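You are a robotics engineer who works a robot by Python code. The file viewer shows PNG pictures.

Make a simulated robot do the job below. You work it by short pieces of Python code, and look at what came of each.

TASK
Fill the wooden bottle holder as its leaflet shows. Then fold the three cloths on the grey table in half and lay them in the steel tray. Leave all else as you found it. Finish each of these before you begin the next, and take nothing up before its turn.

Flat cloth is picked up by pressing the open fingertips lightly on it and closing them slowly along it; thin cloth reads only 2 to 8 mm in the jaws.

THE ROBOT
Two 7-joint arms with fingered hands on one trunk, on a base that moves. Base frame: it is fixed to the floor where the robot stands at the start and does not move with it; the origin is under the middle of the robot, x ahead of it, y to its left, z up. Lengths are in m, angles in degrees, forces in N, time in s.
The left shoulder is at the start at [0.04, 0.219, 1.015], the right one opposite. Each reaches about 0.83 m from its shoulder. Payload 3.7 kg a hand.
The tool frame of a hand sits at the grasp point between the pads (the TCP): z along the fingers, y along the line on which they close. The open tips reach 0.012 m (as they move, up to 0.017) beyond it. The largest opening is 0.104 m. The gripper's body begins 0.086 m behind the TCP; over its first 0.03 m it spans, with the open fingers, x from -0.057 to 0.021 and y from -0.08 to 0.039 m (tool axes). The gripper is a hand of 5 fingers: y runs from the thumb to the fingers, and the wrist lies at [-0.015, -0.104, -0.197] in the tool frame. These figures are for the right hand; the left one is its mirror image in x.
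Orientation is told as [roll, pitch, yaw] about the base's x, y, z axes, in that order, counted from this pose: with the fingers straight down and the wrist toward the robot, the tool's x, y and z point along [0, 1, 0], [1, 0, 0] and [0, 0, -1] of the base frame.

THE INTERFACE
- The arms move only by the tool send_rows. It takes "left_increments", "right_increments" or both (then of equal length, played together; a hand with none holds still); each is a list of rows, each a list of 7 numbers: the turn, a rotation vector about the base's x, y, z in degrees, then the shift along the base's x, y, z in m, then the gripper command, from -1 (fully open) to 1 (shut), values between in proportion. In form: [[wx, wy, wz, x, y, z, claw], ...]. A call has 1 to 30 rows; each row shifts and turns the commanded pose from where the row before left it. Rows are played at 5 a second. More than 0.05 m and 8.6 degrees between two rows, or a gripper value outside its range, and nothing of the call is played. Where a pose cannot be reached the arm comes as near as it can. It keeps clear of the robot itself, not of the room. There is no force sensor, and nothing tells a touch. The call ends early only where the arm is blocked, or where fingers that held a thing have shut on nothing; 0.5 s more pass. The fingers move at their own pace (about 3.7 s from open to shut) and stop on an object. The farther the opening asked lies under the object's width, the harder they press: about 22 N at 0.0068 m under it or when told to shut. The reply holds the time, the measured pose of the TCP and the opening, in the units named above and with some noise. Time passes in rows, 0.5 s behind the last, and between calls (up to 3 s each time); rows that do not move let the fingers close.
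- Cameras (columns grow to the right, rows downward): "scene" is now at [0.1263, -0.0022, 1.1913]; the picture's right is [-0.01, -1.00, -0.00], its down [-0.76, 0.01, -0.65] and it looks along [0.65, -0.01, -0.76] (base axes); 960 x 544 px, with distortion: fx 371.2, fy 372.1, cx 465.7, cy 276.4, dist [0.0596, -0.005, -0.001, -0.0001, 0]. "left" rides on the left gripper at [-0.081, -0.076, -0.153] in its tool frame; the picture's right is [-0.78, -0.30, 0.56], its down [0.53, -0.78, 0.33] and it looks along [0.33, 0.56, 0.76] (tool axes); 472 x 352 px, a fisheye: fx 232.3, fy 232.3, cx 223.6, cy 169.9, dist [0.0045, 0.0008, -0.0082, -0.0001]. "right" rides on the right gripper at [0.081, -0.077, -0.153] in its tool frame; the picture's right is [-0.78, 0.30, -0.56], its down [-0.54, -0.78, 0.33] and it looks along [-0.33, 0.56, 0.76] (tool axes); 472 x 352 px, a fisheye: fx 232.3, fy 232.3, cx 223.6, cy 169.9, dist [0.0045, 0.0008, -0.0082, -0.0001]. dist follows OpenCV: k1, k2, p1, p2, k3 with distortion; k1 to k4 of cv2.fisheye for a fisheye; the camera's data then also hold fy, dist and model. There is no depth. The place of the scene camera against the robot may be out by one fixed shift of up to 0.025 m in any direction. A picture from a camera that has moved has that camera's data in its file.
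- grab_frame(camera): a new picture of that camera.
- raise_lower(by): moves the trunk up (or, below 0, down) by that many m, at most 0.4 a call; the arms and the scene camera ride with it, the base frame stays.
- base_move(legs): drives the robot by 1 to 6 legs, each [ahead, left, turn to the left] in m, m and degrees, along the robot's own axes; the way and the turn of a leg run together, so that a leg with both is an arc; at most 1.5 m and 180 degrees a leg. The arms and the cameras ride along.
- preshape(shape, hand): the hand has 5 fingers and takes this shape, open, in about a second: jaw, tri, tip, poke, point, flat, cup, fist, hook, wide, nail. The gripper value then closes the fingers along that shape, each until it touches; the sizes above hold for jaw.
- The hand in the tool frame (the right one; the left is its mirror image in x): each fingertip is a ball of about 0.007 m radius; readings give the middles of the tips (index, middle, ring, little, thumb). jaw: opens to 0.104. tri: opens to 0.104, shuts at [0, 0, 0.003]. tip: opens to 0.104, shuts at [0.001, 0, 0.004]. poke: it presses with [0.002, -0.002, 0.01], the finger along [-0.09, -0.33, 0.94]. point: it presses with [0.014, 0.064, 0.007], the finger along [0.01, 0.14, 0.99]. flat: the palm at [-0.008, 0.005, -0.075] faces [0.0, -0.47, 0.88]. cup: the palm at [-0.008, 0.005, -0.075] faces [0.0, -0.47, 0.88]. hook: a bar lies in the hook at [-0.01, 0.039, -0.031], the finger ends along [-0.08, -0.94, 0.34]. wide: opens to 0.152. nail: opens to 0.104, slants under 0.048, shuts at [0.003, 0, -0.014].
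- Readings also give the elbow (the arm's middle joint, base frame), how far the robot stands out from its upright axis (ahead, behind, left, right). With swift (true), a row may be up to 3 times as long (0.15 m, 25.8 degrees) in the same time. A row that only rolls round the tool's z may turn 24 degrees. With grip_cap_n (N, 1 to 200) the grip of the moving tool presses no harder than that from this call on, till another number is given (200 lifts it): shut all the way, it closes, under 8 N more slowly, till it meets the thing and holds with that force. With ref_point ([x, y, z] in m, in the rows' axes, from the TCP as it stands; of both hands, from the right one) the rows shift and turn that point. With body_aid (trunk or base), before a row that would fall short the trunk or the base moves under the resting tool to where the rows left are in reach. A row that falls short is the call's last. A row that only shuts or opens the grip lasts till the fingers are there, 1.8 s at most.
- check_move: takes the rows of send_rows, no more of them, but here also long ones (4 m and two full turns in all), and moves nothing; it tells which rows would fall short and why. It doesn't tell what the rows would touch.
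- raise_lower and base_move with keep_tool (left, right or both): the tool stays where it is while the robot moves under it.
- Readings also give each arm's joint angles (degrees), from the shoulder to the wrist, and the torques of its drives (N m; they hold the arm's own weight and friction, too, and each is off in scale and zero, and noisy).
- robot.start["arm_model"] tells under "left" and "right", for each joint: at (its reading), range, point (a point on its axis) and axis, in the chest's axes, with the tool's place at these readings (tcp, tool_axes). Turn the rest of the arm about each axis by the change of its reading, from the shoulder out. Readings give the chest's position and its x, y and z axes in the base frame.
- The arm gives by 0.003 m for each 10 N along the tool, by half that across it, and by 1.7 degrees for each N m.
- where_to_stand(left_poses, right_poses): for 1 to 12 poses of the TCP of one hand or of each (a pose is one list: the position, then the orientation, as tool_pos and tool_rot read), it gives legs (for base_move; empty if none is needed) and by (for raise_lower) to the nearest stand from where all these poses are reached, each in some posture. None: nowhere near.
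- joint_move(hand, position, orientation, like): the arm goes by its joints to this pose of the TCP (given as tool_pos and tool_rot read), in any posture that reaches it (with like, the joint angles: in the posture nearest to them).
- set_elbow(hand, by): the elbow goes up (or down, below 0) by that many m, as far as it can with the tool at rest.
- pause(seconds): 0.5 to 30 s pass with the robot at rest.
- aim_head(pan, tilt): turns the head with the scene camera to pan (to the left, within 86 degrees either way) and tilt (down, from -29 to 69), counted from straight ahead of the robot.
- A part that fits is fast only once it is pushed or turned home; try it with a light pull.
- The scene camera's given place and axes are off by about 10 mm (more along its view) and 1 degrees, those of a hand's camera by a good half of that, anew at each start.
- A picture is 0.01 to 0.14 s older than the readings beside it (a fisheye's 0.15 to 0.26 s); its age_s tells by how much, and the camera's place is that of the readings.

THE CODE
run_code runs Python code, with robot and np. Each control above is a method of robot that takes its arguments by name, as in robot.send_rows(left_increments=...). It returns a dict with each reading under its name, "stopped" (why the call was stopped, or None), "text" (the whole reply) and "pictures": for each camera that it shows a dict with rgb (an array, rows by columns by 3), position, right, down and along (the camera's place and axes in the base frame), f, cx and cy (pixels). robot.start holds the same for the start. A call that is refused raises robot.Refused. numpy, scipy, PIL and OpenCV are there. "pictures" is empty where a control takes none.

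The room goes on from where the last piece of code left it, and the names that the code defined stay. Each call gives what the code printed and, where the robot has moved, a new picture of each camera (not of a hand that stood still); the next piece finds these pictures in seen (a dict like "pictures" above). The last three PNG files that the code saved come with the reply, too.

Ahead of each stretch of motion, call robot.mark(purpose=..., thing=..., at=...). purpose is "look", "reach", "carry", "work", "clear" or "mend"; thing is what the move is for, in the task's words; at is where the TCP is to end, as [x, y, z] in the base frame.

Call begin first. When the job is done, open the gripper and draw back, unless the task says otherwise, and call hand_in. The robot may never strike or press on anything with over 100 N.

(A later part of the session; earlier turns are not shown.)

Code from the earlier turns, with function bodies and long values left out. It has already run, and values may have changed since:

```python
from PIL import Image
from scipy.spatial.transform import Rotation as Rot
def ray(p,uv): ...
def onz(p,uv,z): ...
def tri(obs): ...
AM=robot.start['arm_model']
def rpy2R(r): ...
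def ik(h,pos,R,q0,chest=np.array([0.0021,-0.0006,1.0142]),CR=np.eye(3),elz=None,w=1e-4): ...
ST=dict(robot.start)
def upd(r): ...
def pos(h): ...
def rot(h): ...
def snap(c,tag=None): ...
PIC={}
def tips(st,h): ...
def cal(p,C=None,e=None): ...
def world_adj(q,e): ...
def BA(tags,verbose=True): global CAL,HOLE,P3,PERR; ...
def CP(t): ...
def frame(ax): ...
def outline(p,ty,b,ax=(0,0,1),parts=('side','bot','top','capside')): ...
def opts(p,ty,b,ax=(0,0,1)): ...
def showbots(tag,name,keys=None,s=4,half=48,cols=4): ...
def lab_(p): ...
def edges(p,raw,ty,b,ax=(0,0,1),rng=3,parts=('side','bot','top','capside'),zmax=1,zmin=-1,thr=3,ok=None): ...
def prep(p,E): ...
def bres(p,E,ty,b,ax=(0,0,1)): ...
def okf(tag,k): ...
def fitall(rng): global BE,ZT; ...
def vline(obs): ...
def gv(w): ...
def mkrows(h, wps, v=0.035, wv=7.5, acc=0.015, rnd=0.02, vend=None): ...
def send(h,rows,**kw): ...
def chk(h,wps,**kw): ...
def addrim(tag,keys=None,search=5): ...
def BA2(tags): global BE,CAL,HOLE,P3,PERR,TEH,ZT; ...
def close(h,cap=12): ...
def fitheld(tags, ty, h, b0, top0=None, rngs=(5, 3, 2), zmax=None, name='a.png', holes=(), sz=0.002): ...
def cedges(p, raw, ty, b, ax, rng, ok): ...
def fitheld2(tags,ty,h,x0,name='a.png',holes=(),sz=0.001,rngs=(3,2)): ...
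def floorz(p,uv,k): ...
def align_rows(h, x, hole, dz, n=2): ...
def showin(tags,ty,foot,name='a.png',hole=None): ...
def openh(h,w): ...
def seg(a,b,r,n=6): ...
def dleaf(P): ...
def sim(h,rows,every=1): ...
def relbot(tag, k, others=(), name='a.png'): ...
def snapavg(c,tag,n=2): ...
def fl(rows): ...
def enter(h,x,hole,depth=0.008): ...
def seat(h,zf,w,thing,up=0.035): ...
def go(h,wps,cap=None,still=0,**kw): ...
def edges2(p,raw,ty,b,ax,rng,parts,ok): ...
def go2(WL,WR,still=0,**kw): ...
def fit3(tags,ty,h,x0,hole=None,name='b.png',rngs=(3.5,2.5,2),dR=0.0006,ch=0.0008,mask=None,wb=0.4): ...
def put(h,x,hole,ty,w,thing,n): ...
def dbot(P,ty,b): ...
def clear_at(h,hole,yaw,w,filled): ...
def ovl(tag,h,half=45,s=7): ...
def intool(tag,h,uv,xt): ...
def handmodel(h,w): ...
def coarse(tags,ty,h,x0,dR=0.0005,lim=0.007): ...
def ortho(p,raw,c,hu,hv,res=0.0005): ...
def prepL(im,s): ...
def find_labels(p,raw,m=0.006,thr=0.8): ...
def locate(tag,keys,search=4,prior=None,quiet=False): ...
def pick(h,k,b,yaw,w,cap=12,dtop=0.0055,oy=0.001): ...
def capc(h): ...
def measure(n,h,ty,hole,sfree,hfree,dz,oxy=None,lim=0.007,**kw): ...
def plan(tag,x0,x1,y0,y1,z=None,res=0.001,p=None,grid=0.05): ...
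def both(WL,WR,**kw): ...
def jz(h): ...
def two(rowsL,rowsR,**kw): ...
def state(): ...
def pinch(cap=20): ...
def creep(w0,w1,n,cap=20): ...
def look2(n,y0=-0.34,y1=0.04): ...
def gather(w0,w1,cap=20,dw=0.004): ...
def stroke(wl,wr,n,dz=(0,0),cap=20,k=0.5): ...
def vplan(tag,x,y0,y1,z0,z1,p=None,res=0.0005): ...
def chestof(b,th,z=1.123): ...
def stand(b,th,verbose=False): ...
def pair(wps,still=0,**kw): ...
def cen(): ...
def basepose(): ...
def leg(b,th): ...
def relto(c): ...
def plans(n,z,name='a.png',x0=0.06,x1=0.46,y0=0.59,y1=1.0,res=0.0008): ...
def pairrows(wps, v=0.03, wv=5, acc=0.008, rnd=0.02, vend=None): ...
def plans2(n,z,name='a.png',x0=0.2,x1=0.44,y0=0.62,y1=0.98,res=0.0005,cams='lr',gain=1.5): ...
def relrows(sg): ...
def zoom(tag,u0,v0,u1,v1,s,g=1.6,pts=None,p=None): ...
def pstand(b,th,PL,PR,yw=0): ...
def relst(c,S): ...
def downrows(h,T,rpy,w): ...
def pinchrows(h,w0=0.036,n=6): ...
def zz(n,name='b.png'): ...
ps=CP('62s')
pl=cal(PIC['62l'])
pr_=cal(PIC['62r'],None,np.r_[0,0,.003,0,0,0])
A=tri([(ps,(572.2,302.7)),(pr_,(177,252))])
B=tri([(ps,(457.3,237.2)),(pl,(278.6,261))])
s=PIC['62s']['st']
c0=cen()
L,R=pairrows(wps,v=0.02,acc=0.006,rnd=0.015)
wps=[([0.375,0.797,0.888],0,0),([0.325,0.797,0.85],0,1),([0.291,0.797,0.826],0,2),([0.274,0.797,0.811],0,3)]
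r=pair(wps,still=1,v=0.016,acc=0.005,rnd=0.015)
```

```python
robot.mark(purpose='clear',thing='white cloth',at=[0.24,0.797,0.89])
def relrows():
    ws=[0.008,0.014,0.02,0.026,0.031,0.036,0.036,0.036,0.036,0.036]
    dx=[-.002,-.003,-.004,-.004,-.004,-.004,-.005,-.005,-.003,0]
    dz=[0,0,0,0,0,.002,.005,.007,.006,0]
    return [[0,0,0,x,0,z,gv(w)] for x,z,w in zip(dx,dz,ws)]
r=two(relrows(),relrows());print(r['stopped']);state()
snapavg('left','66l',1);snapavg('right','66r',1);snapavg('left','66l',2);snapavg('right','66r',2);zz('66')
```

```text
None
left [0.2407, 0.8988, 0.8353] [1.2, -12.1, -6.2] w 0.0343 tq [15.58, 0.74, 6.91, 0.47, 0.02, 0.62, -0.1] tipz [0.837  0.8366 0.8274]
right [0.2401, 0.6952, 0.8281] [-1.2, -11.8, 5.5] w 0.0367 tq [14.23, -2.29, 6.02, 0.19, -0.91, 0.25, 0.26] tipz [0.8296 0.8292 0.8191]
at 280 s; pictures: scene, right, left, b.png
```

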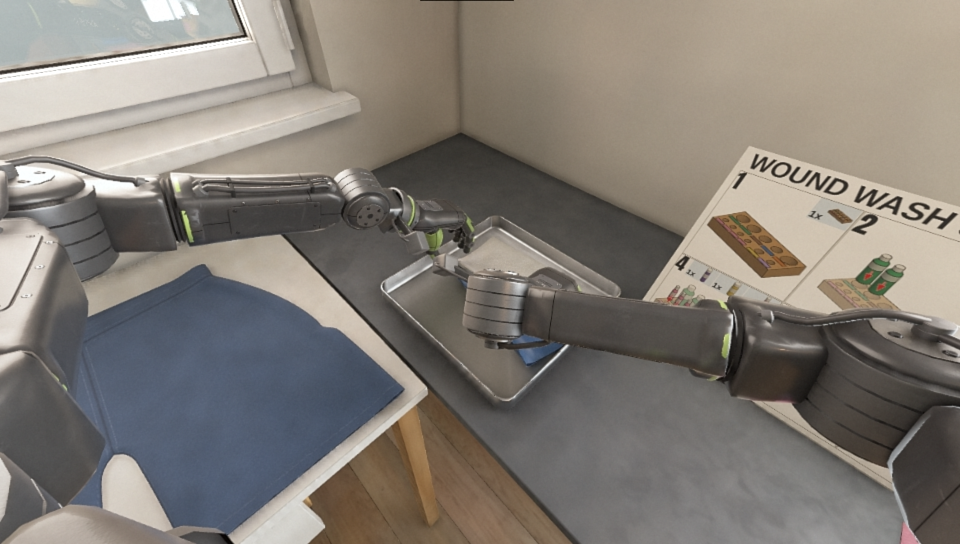

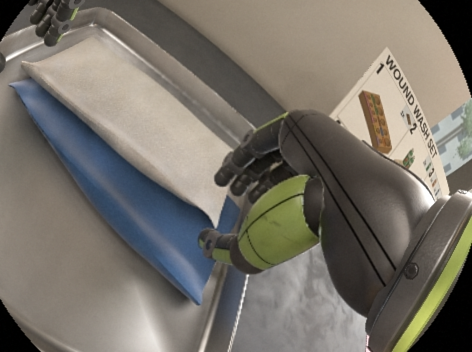

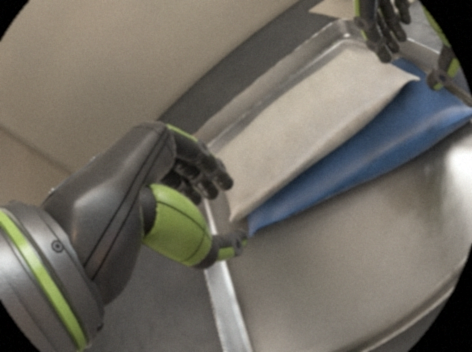

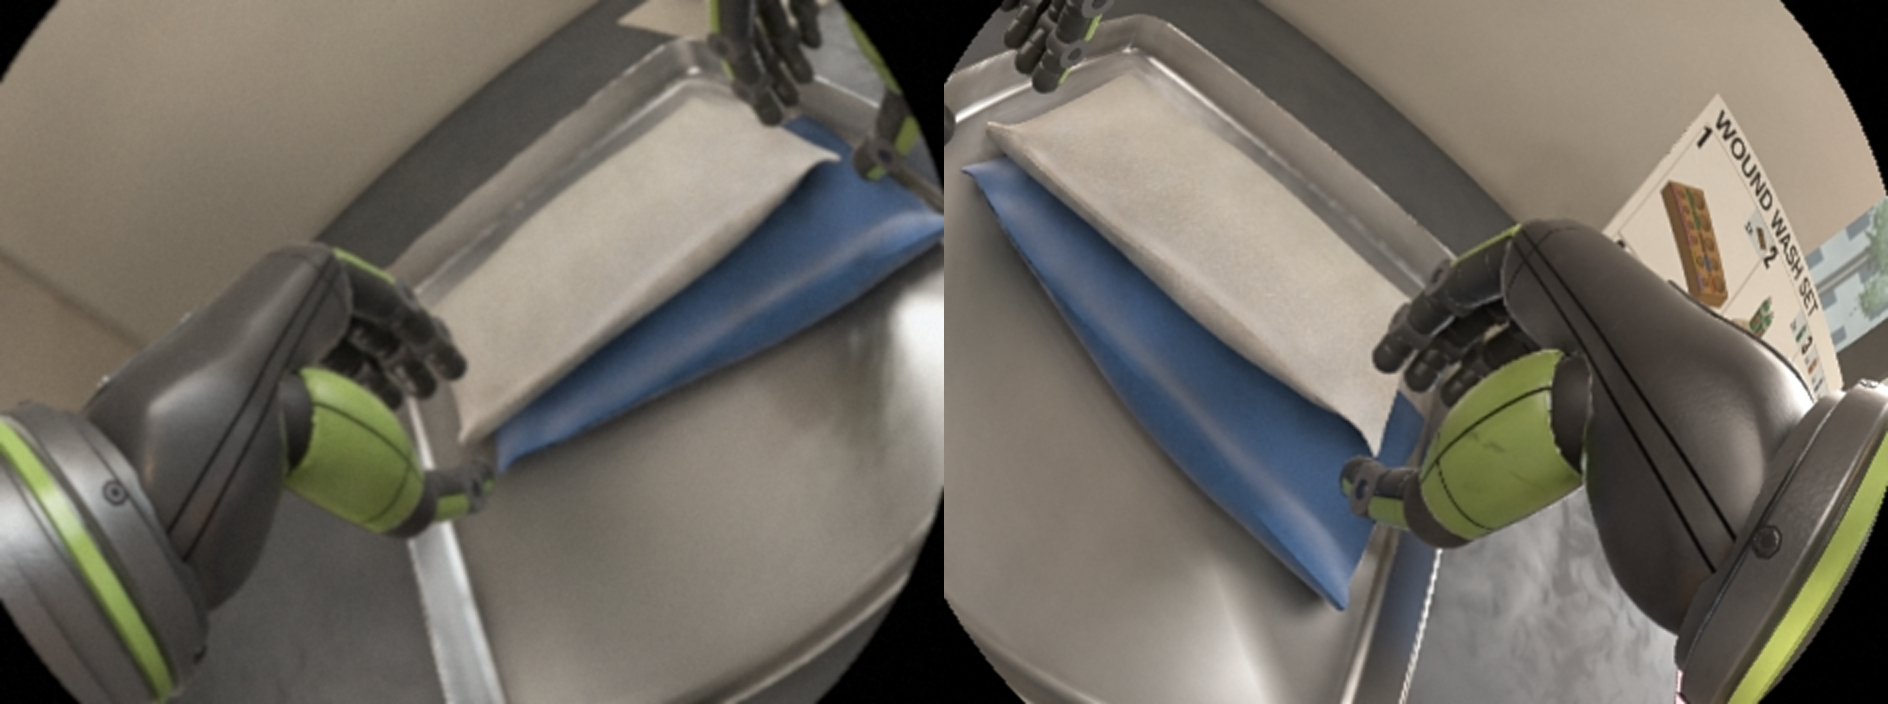

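```python
snapavg('scene','66s',2)
plans2('66',0.789,'c.png',x0=0.14,x1=0.44,res=0.0005,cams='lr',gain=1.2)
def stand2(b,th,pitch=5,verbose=False):
    ch,CR=chestof(b,th);out=[]
    for h,y,yw in(('left',0.90,-6),('right',0.695,6)):
        q=np.array(ST[h+'_joint angles']);worst=(99,0,0)
        for x,z in((0.2,0.96),(0.064,0.955),(0.064,0.90),(0.135,0.888),(0.185,0.85),(0.236,0.81),(0.27,0.86)):
            q,e,a,J=ik(h,np.array([x,y,z]),rpy2R([0,pitch,yw]),q,ch,CR);rg=np.array(AM[h]['range']);m=np.minimum(q-rg[:,0],rg[:,1]-q)
            if m.min()<worst[0]:worst=(int(m.min()),int(m.argmin())+1,x,z,round(e,3))
            if verbose:print(h,x,z,q.round(0),J[3].round(2))
        out.append(worst)
    return out
for b,th in(((-0.17,0.43),25),((-0.2,0.42),35),((-0.25,0.42),25),((-0.25,0.42),35),((-0.2,0.40),45),((-0.28,0.42),30)):
    print(b,th,stand2(b,th,0),stand2(b,th,8))
```

```text
(-0.17, 0.43) 25 [(23, 4, 0.064, 0.955, np.float64(0.0)), (1, 6, 0.2, 0.96, np.float64(0.0))] [(27, 4, 0.064, 0.955, np.float64(0.0)), (1, 6, 0.064, 0.955, np.float64(0.0))]
(-0.2, 0.42) 35 [(37, 4, 0.064, 0.955, np.float64(0.0)), (1, 6, 0.2, 0.96, np.float64(0.0))] [(41, 4, 0.064, 0.9, np.float64(0.0)), (1, 6, 0.064, 0.955, np.float64(0.0))]
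(-0.25, 0.42) 25 [(37, 4, 0.064, 0.955, np.float64(0.0)), (1, 6, 0.064, 0.955, np.float64(0.0))] [(40, 4, 0.27, 0.86, np.float64(0.0)), (1, 6, 0.064, 0.955, np.float64(0.0))]
(-0.25, 0.42) 35 [(27, 4, 0.27, 0.86, np.float64(0.0)), (1, 6, 0.064, 0.955, np.float64(0.0))] [(5, 4, 0.27, 0.86, np.float64(0.005)), (1, 6, 0.064, 0.955, np.float64(0.0))]
(-0.2, 0.4) 45 [(18, 4, 0.27, 0.86, np.float64(0.0)), (1, 6, 0.2, 0.96, np.float64(0.0))] [(5, 4, 0.27, 0.86, np.float64(0.008)), (1, 6, 0.2, 0.96, np.float64(0.0))]
(-0.28, 0.42) 30 [(19, 4, 0.27, 0.86, np.float64(0.0)), (1, 6, 0.064, 0.955, np.float64(0.0))] [(5, 4, 0.27, 0.86, np.float64(0.008)), (1, 6, 0.064, 0.955, np.float64(0.0))]
at 280 s; pictures: c.png
```

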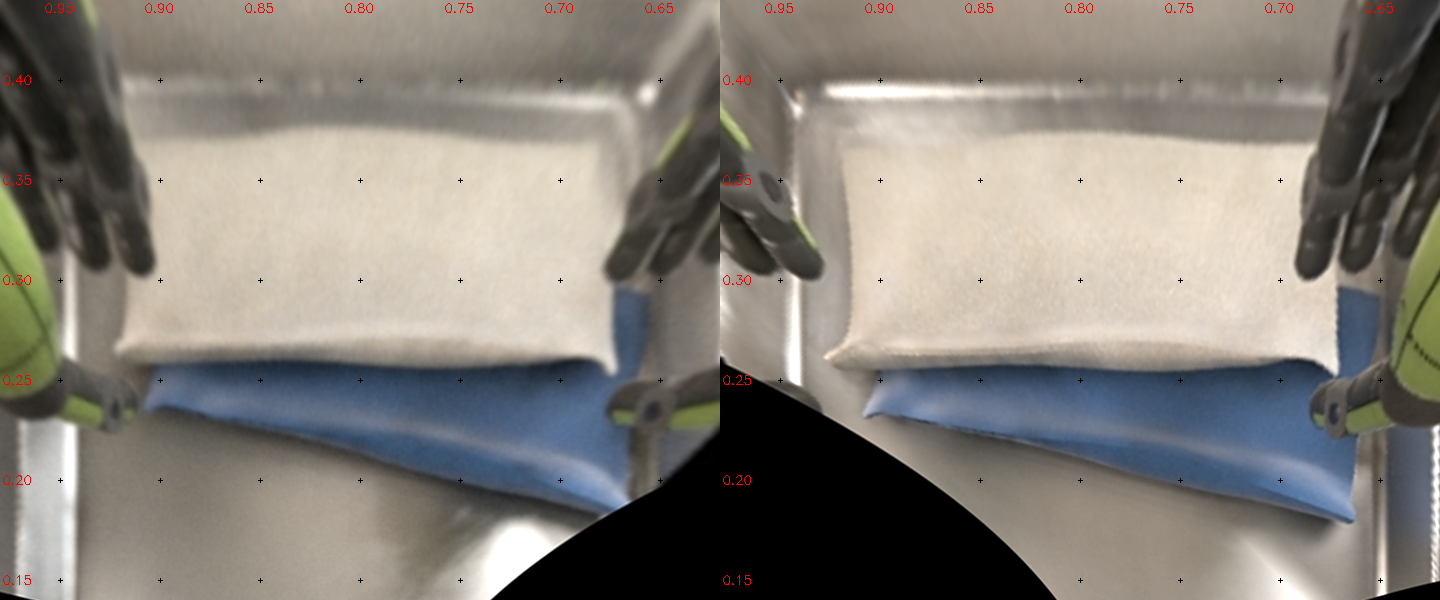

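```python
for b,th,p in(((-0.17,0.43),25,0),((-0.24,0.43),25,0),((-0.24,0.43),25,-5),((-0.22,0.43),33,0)):
    print(b,th,p);stand2(b,th,p,True)
P=[(0.064,0.955),(0.064,0.90),(0.135,0.888),(0.236,0.81),(0.27,0.86)]
for p in(0,8):
    print(robot.where_to_stand(left_poses=[[x,0.9,z,0,p,-6] for x,z in P],right_poses=[[x,0.695,z,0,p,6] for x,z in P])['text'])
```

```text
(-0.17, 0.43) 25 0
left 0.2 0.96 [ 95.  62. -90.  98.  89. -57.   6.] [-0.19  0.96  1.14]
left 0.064 0.955 [ 95.  87. -90. 120.  92. -58.   2.] [-0.33  0.95  1.13]
left 0.064 0.9 [ 90.  87. -95. 120.  86. -48.   3.] [-0.33  0.95  1.12]
left 0.135 0.888 [ 88.  74. -95. 109.  83. -47.   7.] [-0.26  0.96  1.12]
left 0.185 0.85 [ 84.  64. -97.  99.  81. -42.   7.] [-0.2   0.96  1.11]
left 0.236 0.81 [ 80.  53. -97.  86.  82. -38.   5.] [-0.15  0.95  1.09]
left 0.27 0.86 [ 85.  49. -95.  81.  87. -44.   2.] [-0.12  0.94  1.1 ]
right 0.2 0.96 [  85.   -3.  -79.   94. -131.  114.  -77.] [0.23 0.41 1.1 ]
right 0.064 0.955 [  97.  -16.  -89.  100. -111.  114.  -50.] [0.18 0.47 1.16]
right 0.064 0.9 [  92.  -17.  -96.  100. -116.  110.  -47.] [0.18 0.47 1.13]
right 0.135 0.888 [  92.   -9.  -99.   98. -119.  103.  -55.] [0.21 0.44 1.13]
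right 0.185 0.85 [  89.   -4. -103.   94. -124.   95.  -60.] [0.22 0.42 1.11]
right 0.236 0.81 [  86.   -2. -107.   87. -128.   87.  -65.] [0.23 0.41 1.1 ]
right 0.27 0.86 [  91.    1. -104.   85. -124.   87.  -72.] [0.24 0.39 1.12]
(-0.24, 0.43) 25 0
left 0.2 0.96 [ 94.  49. -90.  82.  91. -56.   2.] [-0.19  0.95  1.14]
left 0.064 0.955 [ 95.  74. -90. 110.  89. -57.   6.] [-0.33  0.96  1.13]
left 0.064 0.9 [ 89.  74. -94. 110.  84. -49.   7.] [-0.33  0.96  1.12]
left 0.135 0.888 [ 88.  61. -94.  97.  84. -47.   6.] [-0.26  0.96  1.12]
left 0.185 0.85 [ 83.  51. -94.  84.  85. -43.   3.] [-0.21  0.95  1.1 ]
left 0.236 0.81 [ 79.  40. -93.  68.  88. -40.  -4.] [-0.15  0.92  1.07]
left 0.27 0.86 [ 83.  35. -91.  60.  92. -47.  -8.] [-0.12  0.91  1.09]
right 0.2 0.96 [  86.    2.  -80.   86. -132.  105.  -86.] [0.17 0.39 1.11]
right 0.064 0.955 [  91.   -8.  -86.   99. -121.  114.  -62.] [0.14 0.44 1.13]
right 0.064 0.9 [  86.   -8.  -92.   99. -125.  110.  -60.] [0.14 0.44 1.1 ]
right 0.135 0.888 [  86.   -1.  -93.   93. -128.  102.  -69.] [0.16 0.41 1.1 ]
right 0.185 0.85 [  84.    2.  -97.   87. -132.   93.  -74.] [0.17 0.39 1.09]
right 0.236 0.81 [  80.    3.  -99.   77. -134.   84.  -79.] [0.17 0.38 1.07]
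right 0.27 0.86 [  85.    4.  -96.   74. -130.   84.  -86.] [0.18 0.38 1.1 ]
(-0.24, 0.43) 25 -5
left 0.2 0.96 [ 93.  53. -90.  86.  89. -51.   3.] [-0.21  0.95  1.13]
left 0.064 0.955 [ 93.  77. -90. 112.  88. -51.   5.] [-0.35  0.96  1.13]
left 0.064 0.9 [ 87.  77. -94. 112.  83. -42.   6.] [-0.35  0.96  1.12]
left 0.135 0.888 [ 86.  64. -94.  99.  82. -41.   7.] [-0.27  0.96  1.11]
left 0.185 0.85 [ 82.  54. -94.  87.  83. -37.   5.] [-0.22  0.95  1.09]
left 0.236 0.81 [ 78.  43. -93.  72.  87. -34.  -3.] [-0.17  0.93  1.07]
left 0.27 0.86 [ 82.  38. -91.  65.  91. -40.  -6.] [-0.14  0.92  1.09]
right 0.2 0.96 [  87.    2.  -82.   89. -135.  106.  -83.] [0.17 0.39 1.11]
right 0.064 0.955 [  94.  -10.  -89.  100. -121.  114.  -59.] [0.14 0.44 1.14]
right 0.064 0.9 [  89.  -10.  -96.  100. -126.  110.  -56.] [0.14 0.45 1.12]
right 0.135 0.888 [  89.   -3.  -98.   95. -129.  102.  -64.] [0.16 0.41 1.12]
right 0.185 0.85 [  86.    0. -102.   89. -133.   93.  -68.] [0.17 0.4  1.1 ]
right 0.236 0.81 [  83.    2. -105.   79. -136.   84.  -73.] [0.17 0.39 1.08]
right 0.27 0.86 [  88.    4. -101.   77. -132.   83.  -80.] [0.17 0.38 1.11]
(-0.22, 0.43) 33 0
left 0.2 0.96 [ 93.  40. -90.  78.  93. -56.  -1.] [-0.2   0.93  1.14]
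left 0.064 0.955 [ 94.  65. -90. 106.  91. -56.   4.] [-0.33  0.95  1.13]
left 0.064 0.9 [ 88.  65. -93. 106.  86. -49.   4.] [-0.33  0.95  1.12]
left 0.135 0.888 [ 87.  52. -93.  93.  86. -48.   3.] [-0.26  0.95  1.11]
left 0.185 0.85 [ 83.  42. -93.  80.  86. -44.  -0.] [-0.21  0.93  1.09]
left 0.236 0.81 [ 78.  30. -92.  63.  90. -42.  -9.] [-0.15  0.91  1.07]
left 0.27 0.86 [ 83.  24. -89.  54.  93. -48. -12.] [-0.12  0.89  1.09]
right 0.2 0.96 [  85.   11.  -79.   97. -130.  112.  -79.] [0.22 0.41 1.1 ]
right 0.064 0.955 [  96.   -3.  -89.  105. -112.  114.  -51.] [0.18 0.47 1.16]
right 0.064 0.9 [  91.   -3.  -96.  105. -118.  110.  -49.] [0.18 0.47 1.13]
right 0.135 0.888 [  91.    5.  -98.  102. -121.  102.  -58.] [0.2  0.43 1.13]
right 0.185 0.85 [  88.    9. -102.   97. -126.   95.  -63.] [0.21 0.41 1.11]
right 0.236 0.81 [  85.   11. -105.   89. -130.   86.  -68.] [0.22 0.4  1.09]
right 0.27 0.86 [  90.   14. -102.   87. -126.   86.  -75.] [0.22 0.39 1.12]
legs: []
by: 0.0
legs: [[0.075, 0.0, 0.0]]
by: 0.0
at 280 s; pictures: scene
```

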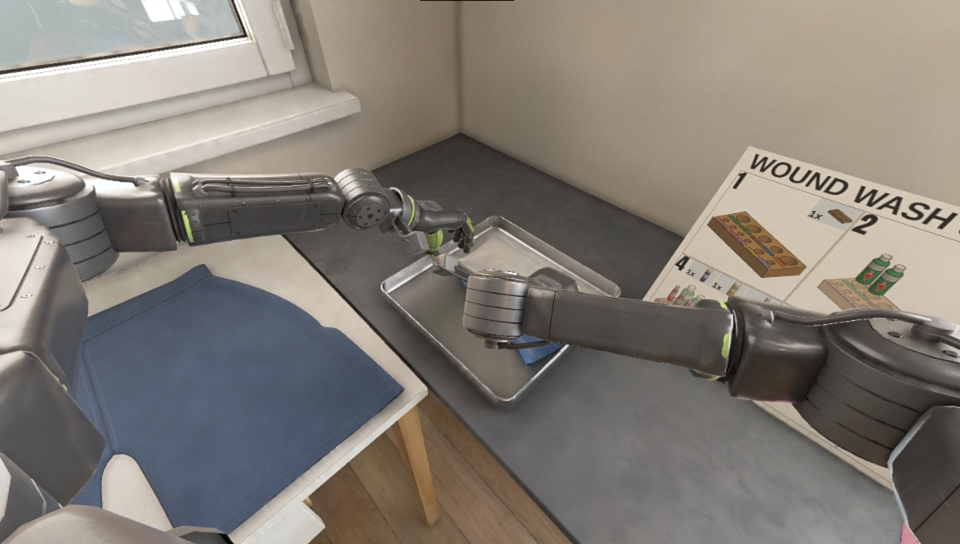

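```python
PS=(np.array([-0.241,0.06]),10.5)
cl,tn=relst([0.205,0.247,0.87],PS);cr,_=relst([0.190,0.036,0.87],PS);print(cl,cr,tn)
yw=-4.5
WL=[([0.238,0.885,0.875],(0.5,-9,-5),0.036),(cl,(0,-1.5,-6+tn+yw),0.036)]
WR=[([0.24,0.68,0.87],(-0.5,-9,7),0.036),(cr,(0,-1.5,6+tn+yw),0.036)]
L,R=both(WL,WR)
sim('left',L,3);sim('right',R,3)
t=robot.check_move(left_increments=fl(L),right_increments=fl(R))['text'];print(t[:100]);print(leg(*PS))
assert t.startswith('every row')
robot.mark(purpose='reach',thing='pink cloth',at=[0.21,0.142,0.79])
r=two(L,R);print(r['stopped'])
r=upd(robot.base_move(legs=[leg(*PS)]));print(r['stopped']);state();print(basepose())
snap('left');snap('right')
look2('67',-0.04,0.32)
Image.fromarray(plan('67s',0.04,0.4,-0.04,0.32,0.782,0.0006)).save('b.png')
```

```text
[0.2134 0.723  0.87  ] [0.2515 0.515  0.87  ] 14.460819574168998
0 [0.24  0.894 0.848] q [ 80.  59. -96.  95.  73. -29.  13.] el [-0.18  0.96  1.09] err 0.000 hand 0.291 arm 0.429 maxx 0.291
3 [0.229 0.825 0.873] q [ 83.  56. -93. 107.  58. -45.  37.] el [-0.16  0.96  1.1 ] err 0.000 hand 0.242 arm 0.395 maxx 0.283
6 [0.215 0.736 0.87 ] q [ 82.  47. -93. 117.  48. -61.  59.] el [-0.11  0.94  1.09] err 0.000 hand 0.185 arm 0.356 maxx 0.272
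7 [0.213 0.723 0.87 ] q [ 82.  45. -93. 118.  47. -64.  62.] el [-0.11  0.94  1.09] err 0.000 hand 0.179 arm 0.351 maxx 0.271
0 [0.24  0.691 0.841] q [  76.   -1.  -96.   91. -149.  103.  -71.] el [0.22 0.4  1.05] err 0.000 hand 0.133 arm 0.200 maxx 0.291
3 [0.244 0.62  0.87 ] q [  79.   14.  -92.  110. -143.  103.  -74.] el [0.26 0.32 1.07] err 0.000 hand 0.120 arm 0.178 maxx 0.299
6 [0.251 0.529 0.87 ] q [  79.   34.  -92.  126. -141.   97.  -79.] el [0.27 0.22 1.07] err 0.000 hand 0.113 arm 0.175 maxx 0.308
7 [0.252 0.515 0.87 ] q [  79.   37.  -92.  128. -141.   96.  -81.] el [0.26 0.2  1.08] err 0.000 hand 0.112 arm 0.177 maxx 0.310
every row is in reach
left fingertips at the last pose, as now bent (base frame): [[0.238, 0.718, 0.
[-0.1792504031663867, -0.33280503811890083, -14.460819574168998]
None
None
left [0.2033, 0.2495, 0.87] [0.1, -1.4, -10.4] w 0.0343 tq [13.8, 0.8, 6.76, 0.52, -0.53, 0.28, -0.02] tipz [0.8671 0.8664 0.8661]
right [0.1898, 0.0382, 0.8703] [0.2, -1.6, 1.9] w 0.0367 tq [12.92, -0.1, 6.04, -0.51, -0.81, 0.04, 0.17] tipz [0.8673 0.8666 0.8659]
(array([-0.2412,  0.0588]), np.float64(10.766072655773225))
at 285 s; pictures: scene, right, left, a.png, b.png
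```

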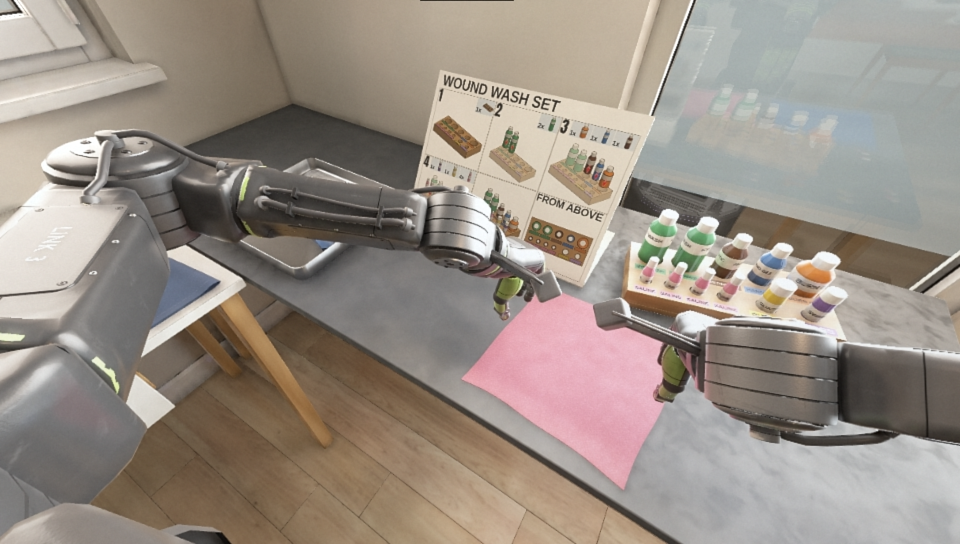

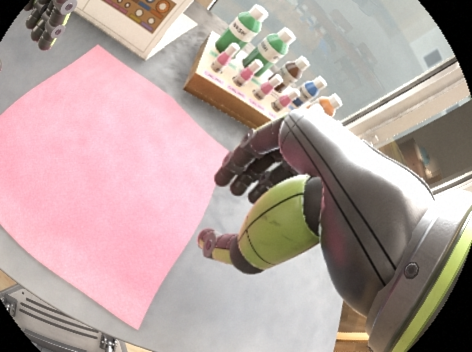

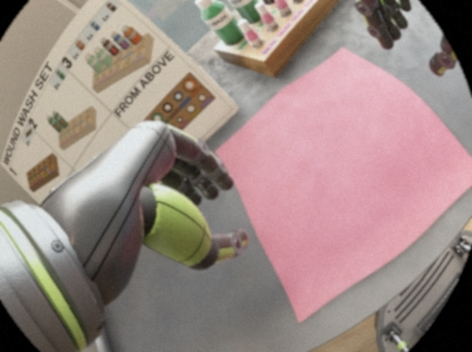

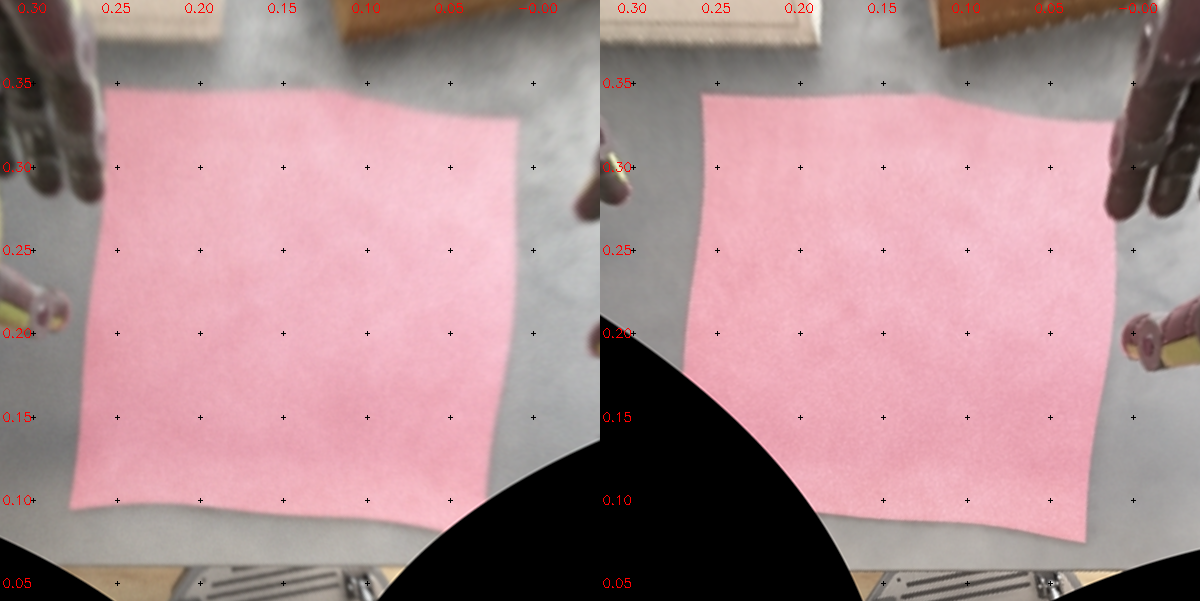

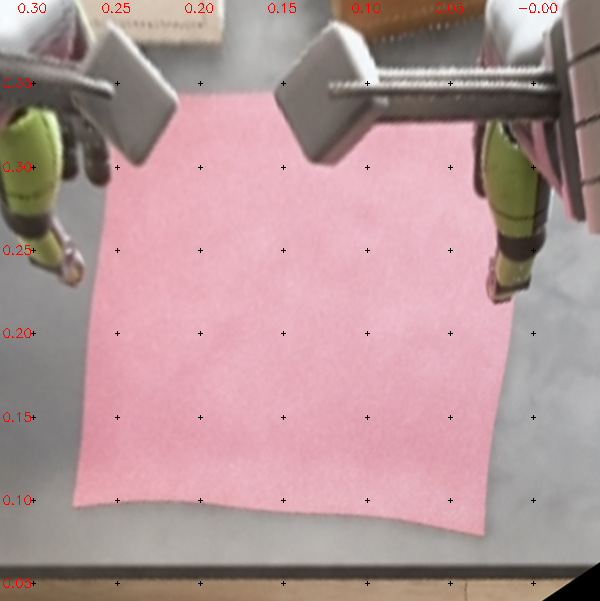

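```python
TL=np.array([0.2145,0.2445,0.7905]);TR=np.array([0.1987,0.0362,0.7865])
r=two(downrows('left',TL,(0,-1.2,-10.3),0.044),downrows('right',TR,(0,-0.8,1.7),0.044),grip_cap_n=20);print(r['stopped']);state()
print('lag',pos('left')-TL,pos('right')-TR)
for h in('left','right'):print(tips(ST,h).round(4).tolist())
look2('68',-0.04,0.32)
```

```text
None
left [0.2148, 0.2447, 0.7929] [0.1, -1.3, -10.5] w 0.0443 tq [13.0, 1.12, 4.35, 0.85, -0.3, 0.02, -0.11] tipz [0.79   0.7892 0.7891]
right [0.1989, 0.0368, 0.7905] [0.0, -0.8, 1.9] w 0.0443 tq [9.98, 0.69, 3.61, -0.16, -0.11, -0.27, 0.22] tipz [0.7868 0.7864 0.7866]
lag [0.0003 0.0002 0.0024] [0.0002 0.0006 0.004 ]
[[0.2417, 0.2338, 0.79], [0.2452, 0.2511, 0.7892], [0.2476, 0.2662, 0.7934], [0.2524, 0.2816, 0.8057], [0.1856, 0.2496, 0.7891]]
[[0.2268, 0.0436, 0.7868], [0.2283, 0.0262, 0.7864], [0.2288, 0.0099, 0.7906], [0.2326, -0.005, 0.8026], [0.1692, 0.0344, 0.7866]]
at 287 s; pictures: scene, right, left, a.png
```

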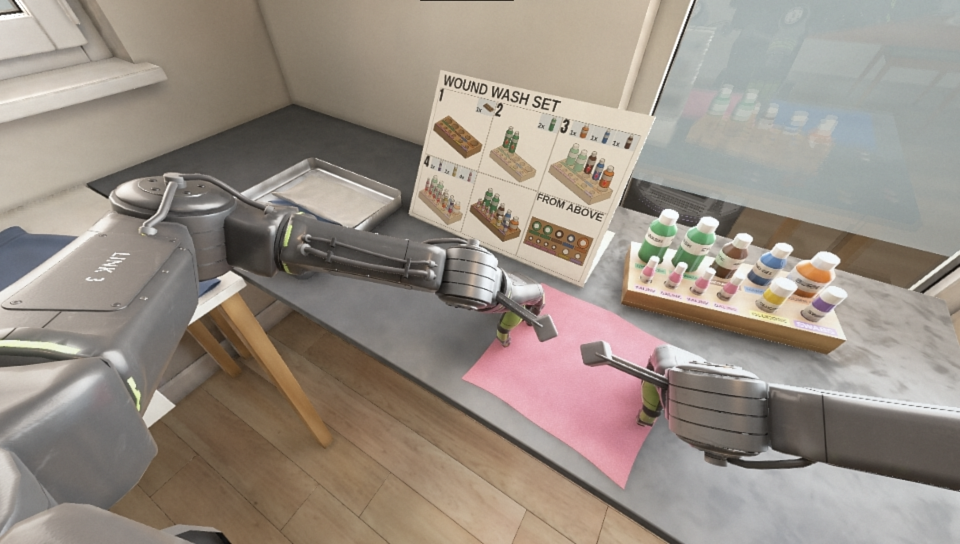

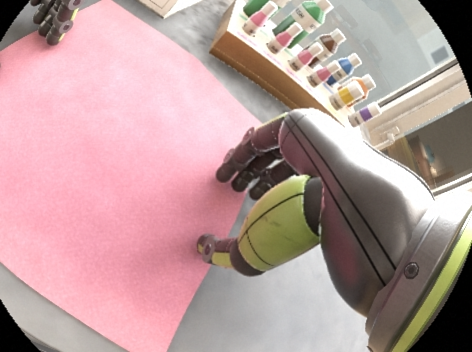

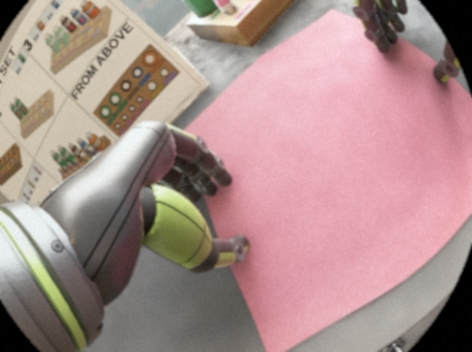

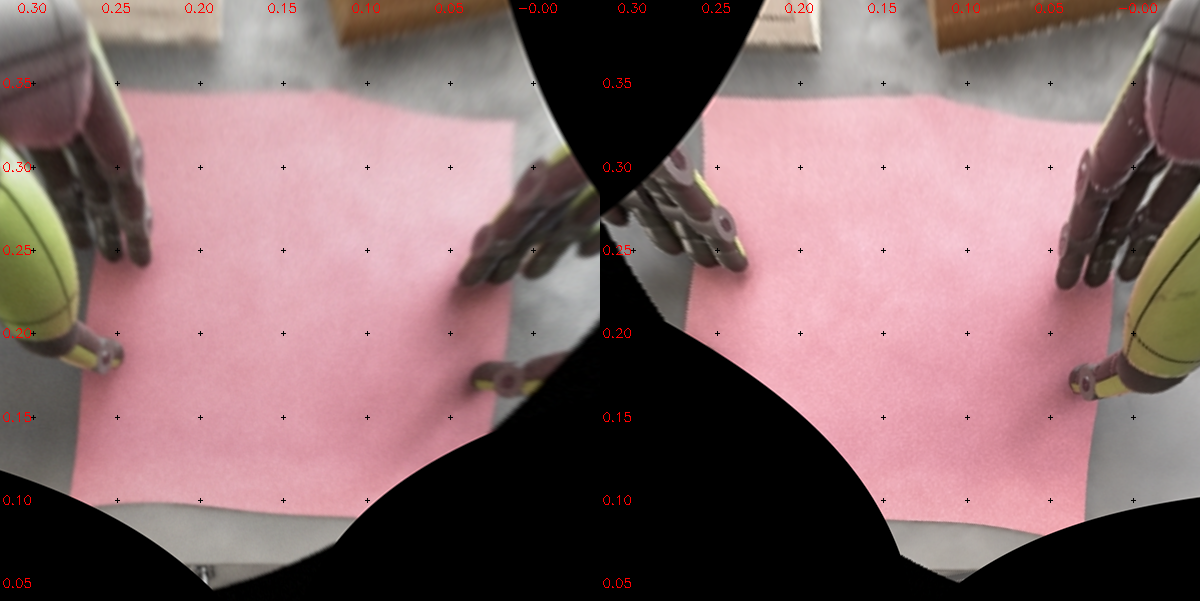

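```python
robot.mark(purpose='work',thing='pink cloth',at=[0.225,0.139,0.79])
def pinchrows2(h,w0,n,ez):
    y=rot(h)[:,1].copy();y[2]=0;y/=np.linalg.norm(y);ws=np.linspace(w0,0.012,n+1)[1:]
    rows=[[0,0,0,*(y*(w0-0.012)/n/2),gv(w)] for w in ws]+[[0,0,0,*(y*0.0015+[0,0,ez*.6]),gv(0.006)],[0,0,0,*(y*0.0015+[0,0,ez*.4]),1],[0,0,0,0,0,0,1],[0,0,0,0,0,0,1]]
    return rows
r=two(pinchrows2('left',0.044,8,0.0015),pinchrows2('right',0.044,8,0.003),grip_cap_n=20);print(r['stopped']);state()
for h in('left','right'):print(tips(ST,h).round(4).tolist())
look2('69',-0.04,0.32);zz('69')
```

```text
None
left [0.2341, 0.2401, 0.7934] [0.0, -1.4, -10.5] w 0.0 tq [13.91, 1.83, 5.4, 1.36, -0.63, 0.03, -0.07] tipz [0.7895 0.7892 0.7899]
right [0.2178, 0.0375, 0.79] [0.0, -0.9, 1.9] w 0.0089 tq [12.85, 0.62, 5.21, 0.03, -0.59, 0.4, 0.22] tipz [0.7865 0.7872 0.7903]
[[0.2372, 0.2332, 0.7895], [0.2383, 0.2503, 0.7892], [0.2395, 0.2679, 0.7935], [0.2433, 0.2819, 0.8061], [0.2297, 0.2421, 0.7899]]
[[0.2307, 0.0438, 0.7865], [0.2291, 0.0274, 0.7872], [0.2257, 0.0095, 0.7897], [0.2285, -0.0064, 0.8022], [0.2155, 0.0394, 0.7903]]
at 291 s; pictures: scene, right, left, a.png, b.png
```

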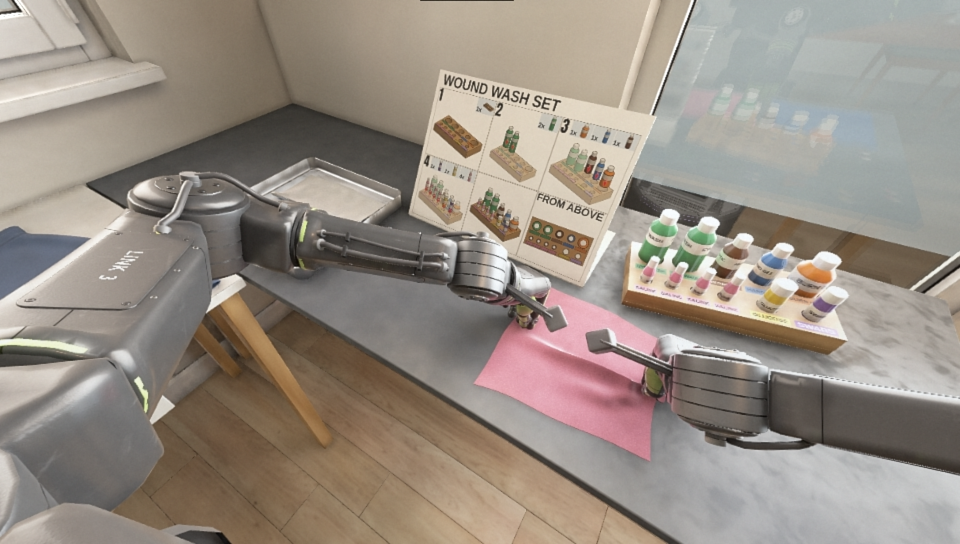

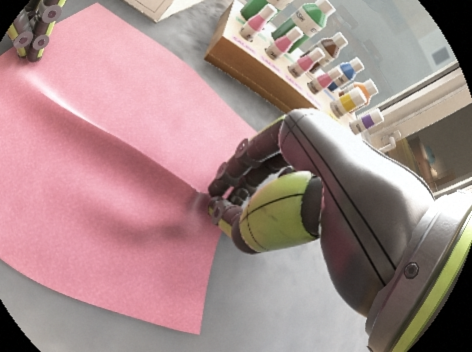

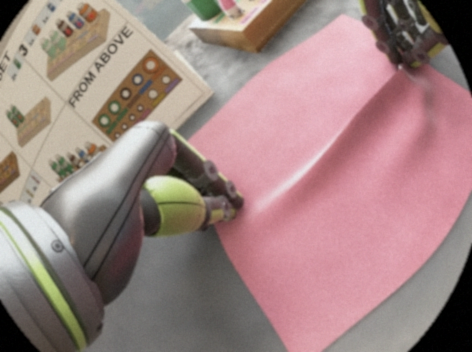

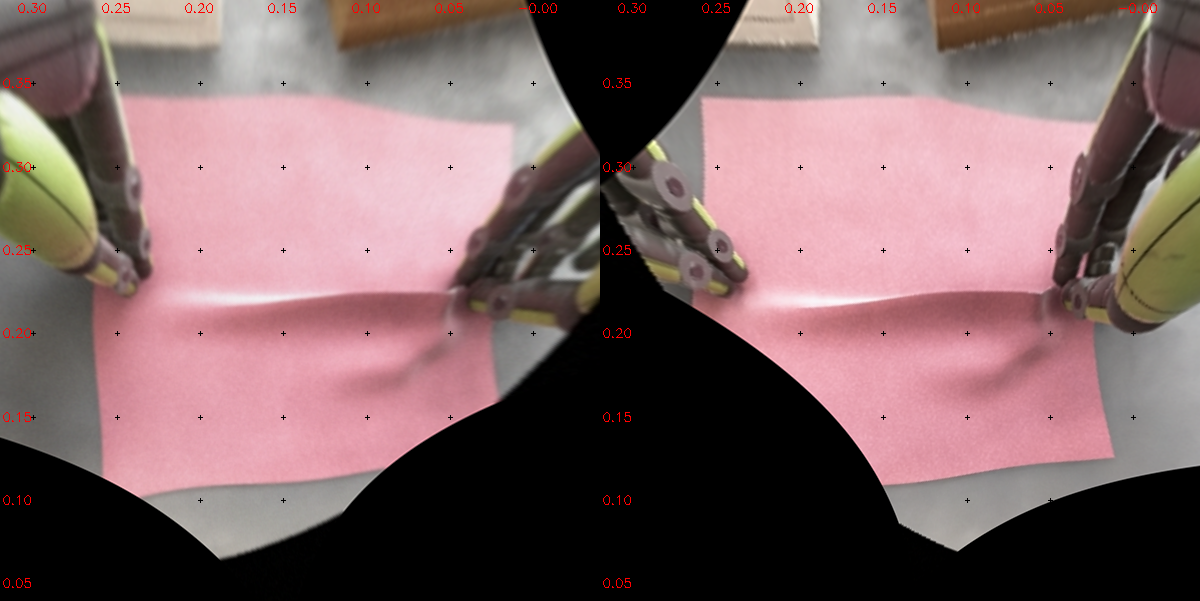

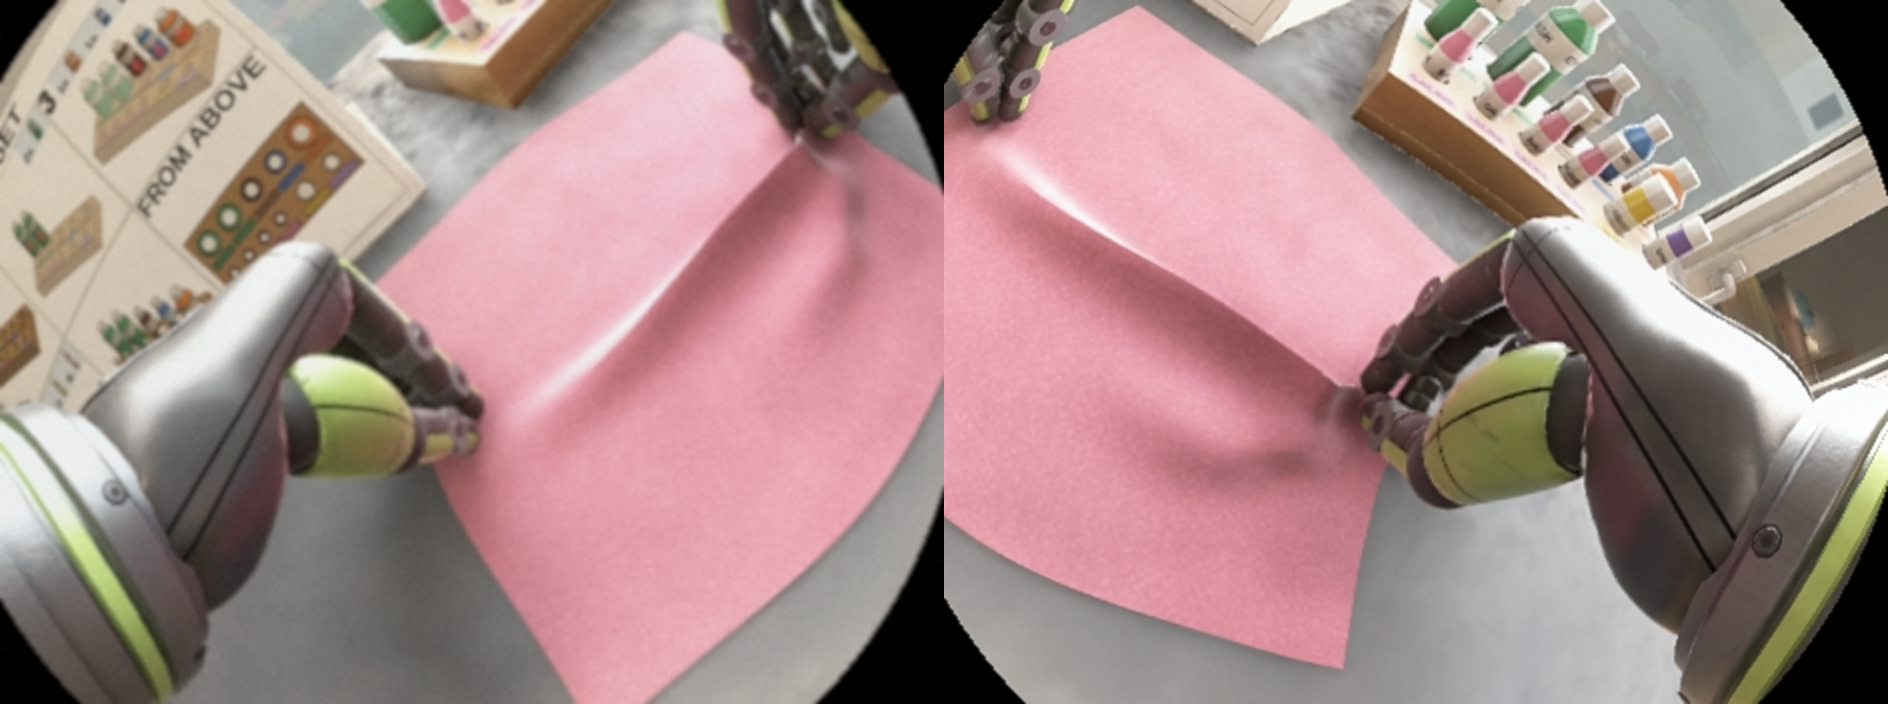

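```python
robot.mark(purpose='mend',thing='pink cloth',at=[0.213,0.243,0.789])
cmd=TL+np.sum(np.array(pinchrows2('left',0.044,8,0.0015))[:,3:6],0);print(cmd)
TL2=np.array([0.2135,0.2435,0.7888]);d=TL2-cmd
dr=np.degrees(Rot.from_matrix(rpy2R((0,-2.2,-9))@rot('left').T).as_rotvec())
fx=np.array([0,.1,.18,.2,.2,.17,.1,.05,0,0,0,0]);zz_=np.array([.005,.008,.009,.009,.009,.009,.009,.007,.004,.0,d[2],d[2]]);dz=np.diff(np.r_[0,zz_])
ws=[0,0.008]+[0.044]*10
rows=[[*(dr*b),d[0]*b,d[1]*b,z,gv(w)] for b,z,w in zip(fx,dz,ws)]
r=two(rows,[[0,0,0,0,0,0,1]]*len(rows));print(r['stopped']);state();print('lag',pos('left')-TL2,tips(ST,'left').round(4).tolist())
look2('70',-0.04,0.32)
```

```text
[0.2332 0.241  0.792 ]
None
left [0.214, 0.2429, 0.7934] [-0.1, -1.8, -9.2] w 0.0451 tq [10.54, 1.44, 3.46, 0.53, -0.1, 0.02, -0.08] tipz [0.79   0.7904 0.789 ]
right [0.2176, 0.0377, 0.7905] [0.0, -1.0, 1.9] w 0.0067 tq [12.07, 0.05, 4.65, 0.06, -0.33, 0.34, 0.1] tipz [0.7856 0.7874 0.7901]
lag [ 0.0005 -0.0006  0.0046] [[0.242, 0.2311, 0.79], [0.2437, 0.2492, 0.7904], [0.2481, 0.2647, 0.7943], [0.2518, 0.279, 0.8058], [0.1833, 0.2483, 0.789]]
at 294 s; pictures: scene, left, a.png
```

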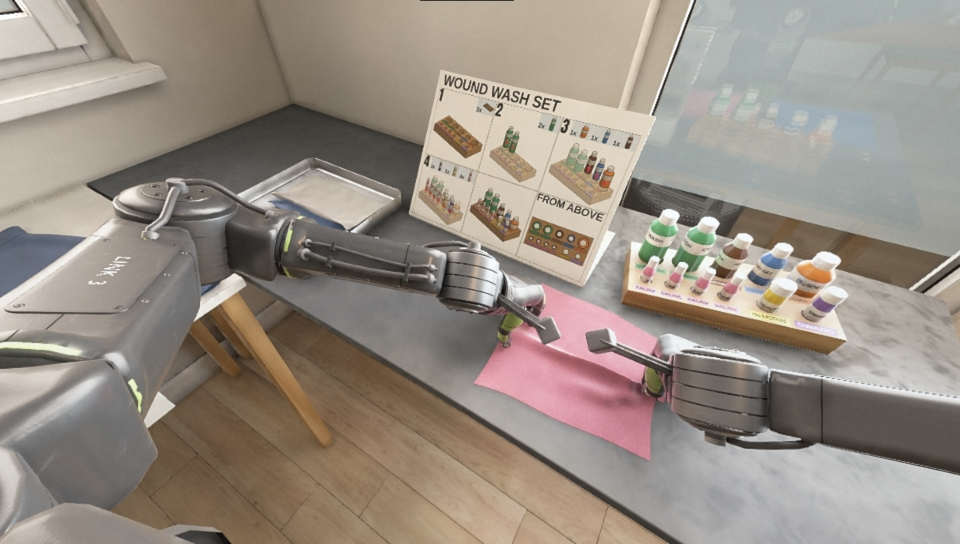

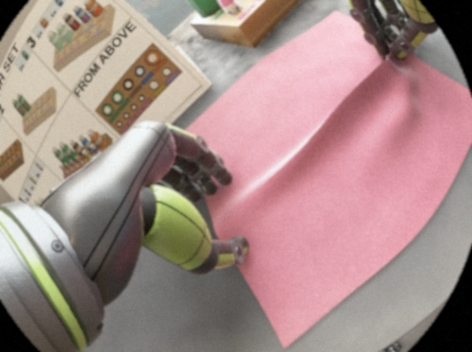

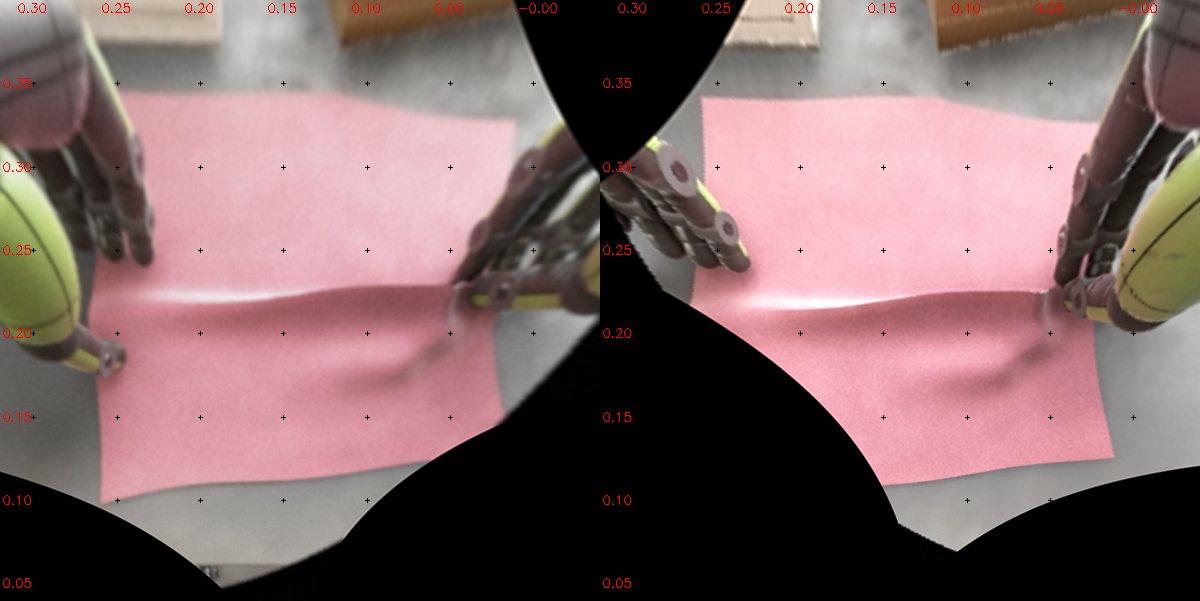

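```python
robot.mark(purpose='work',thing='pink cloth',at=[0.232,0.24,0.792])
rows=pinchrows2('left',0.044,8,0.003)
r=two(rows,[[0,0,0,0,0,0,1]]*len(rows),grip_cap_n=20);print(r['stopped']);state()
for h in('left','right'):print(tips(ST,h).round(4).tolist())
look2('71',-0.04,0.32);zz('71')
```

```text
None
left [0.233, 0.2408, 0.7924] [-0.1, -2.0, -9.1] w 0.0046 tq [14.33, 0.51, 5.67, 1.63, -0.27, 0.22, -0.1] tipz [0.7886 0.7908 0.792 ]
right [0.2177, 0.0379, 0.7905] [0.0, -1.0, 1.9] w 0.0062 tq [12.07, 0.63, 5.02, 0.47, -0.38, 0.38, 0.14] tipz [0.7865 0.7873 0.7901]
[[0.2394, 0.2321, 0.7886], [0.2409, 0.2509, 0.7908], [0.2413, 0.2673, 0.7924], [0.2455, 0.2824, 0.8051], [0.2288, 0.2402, 0.792]]
[[0.2304, 0.0438, 0.7865], [0.2274, 0.0263, 0.7873], [0.2236, 0.0103, 0.791], [0.2254, -0.0032, 0.8028], [0.2156, 0.0398, 0.7901]]
at 297 s; pictures: scene, left, a.png, b.png
```

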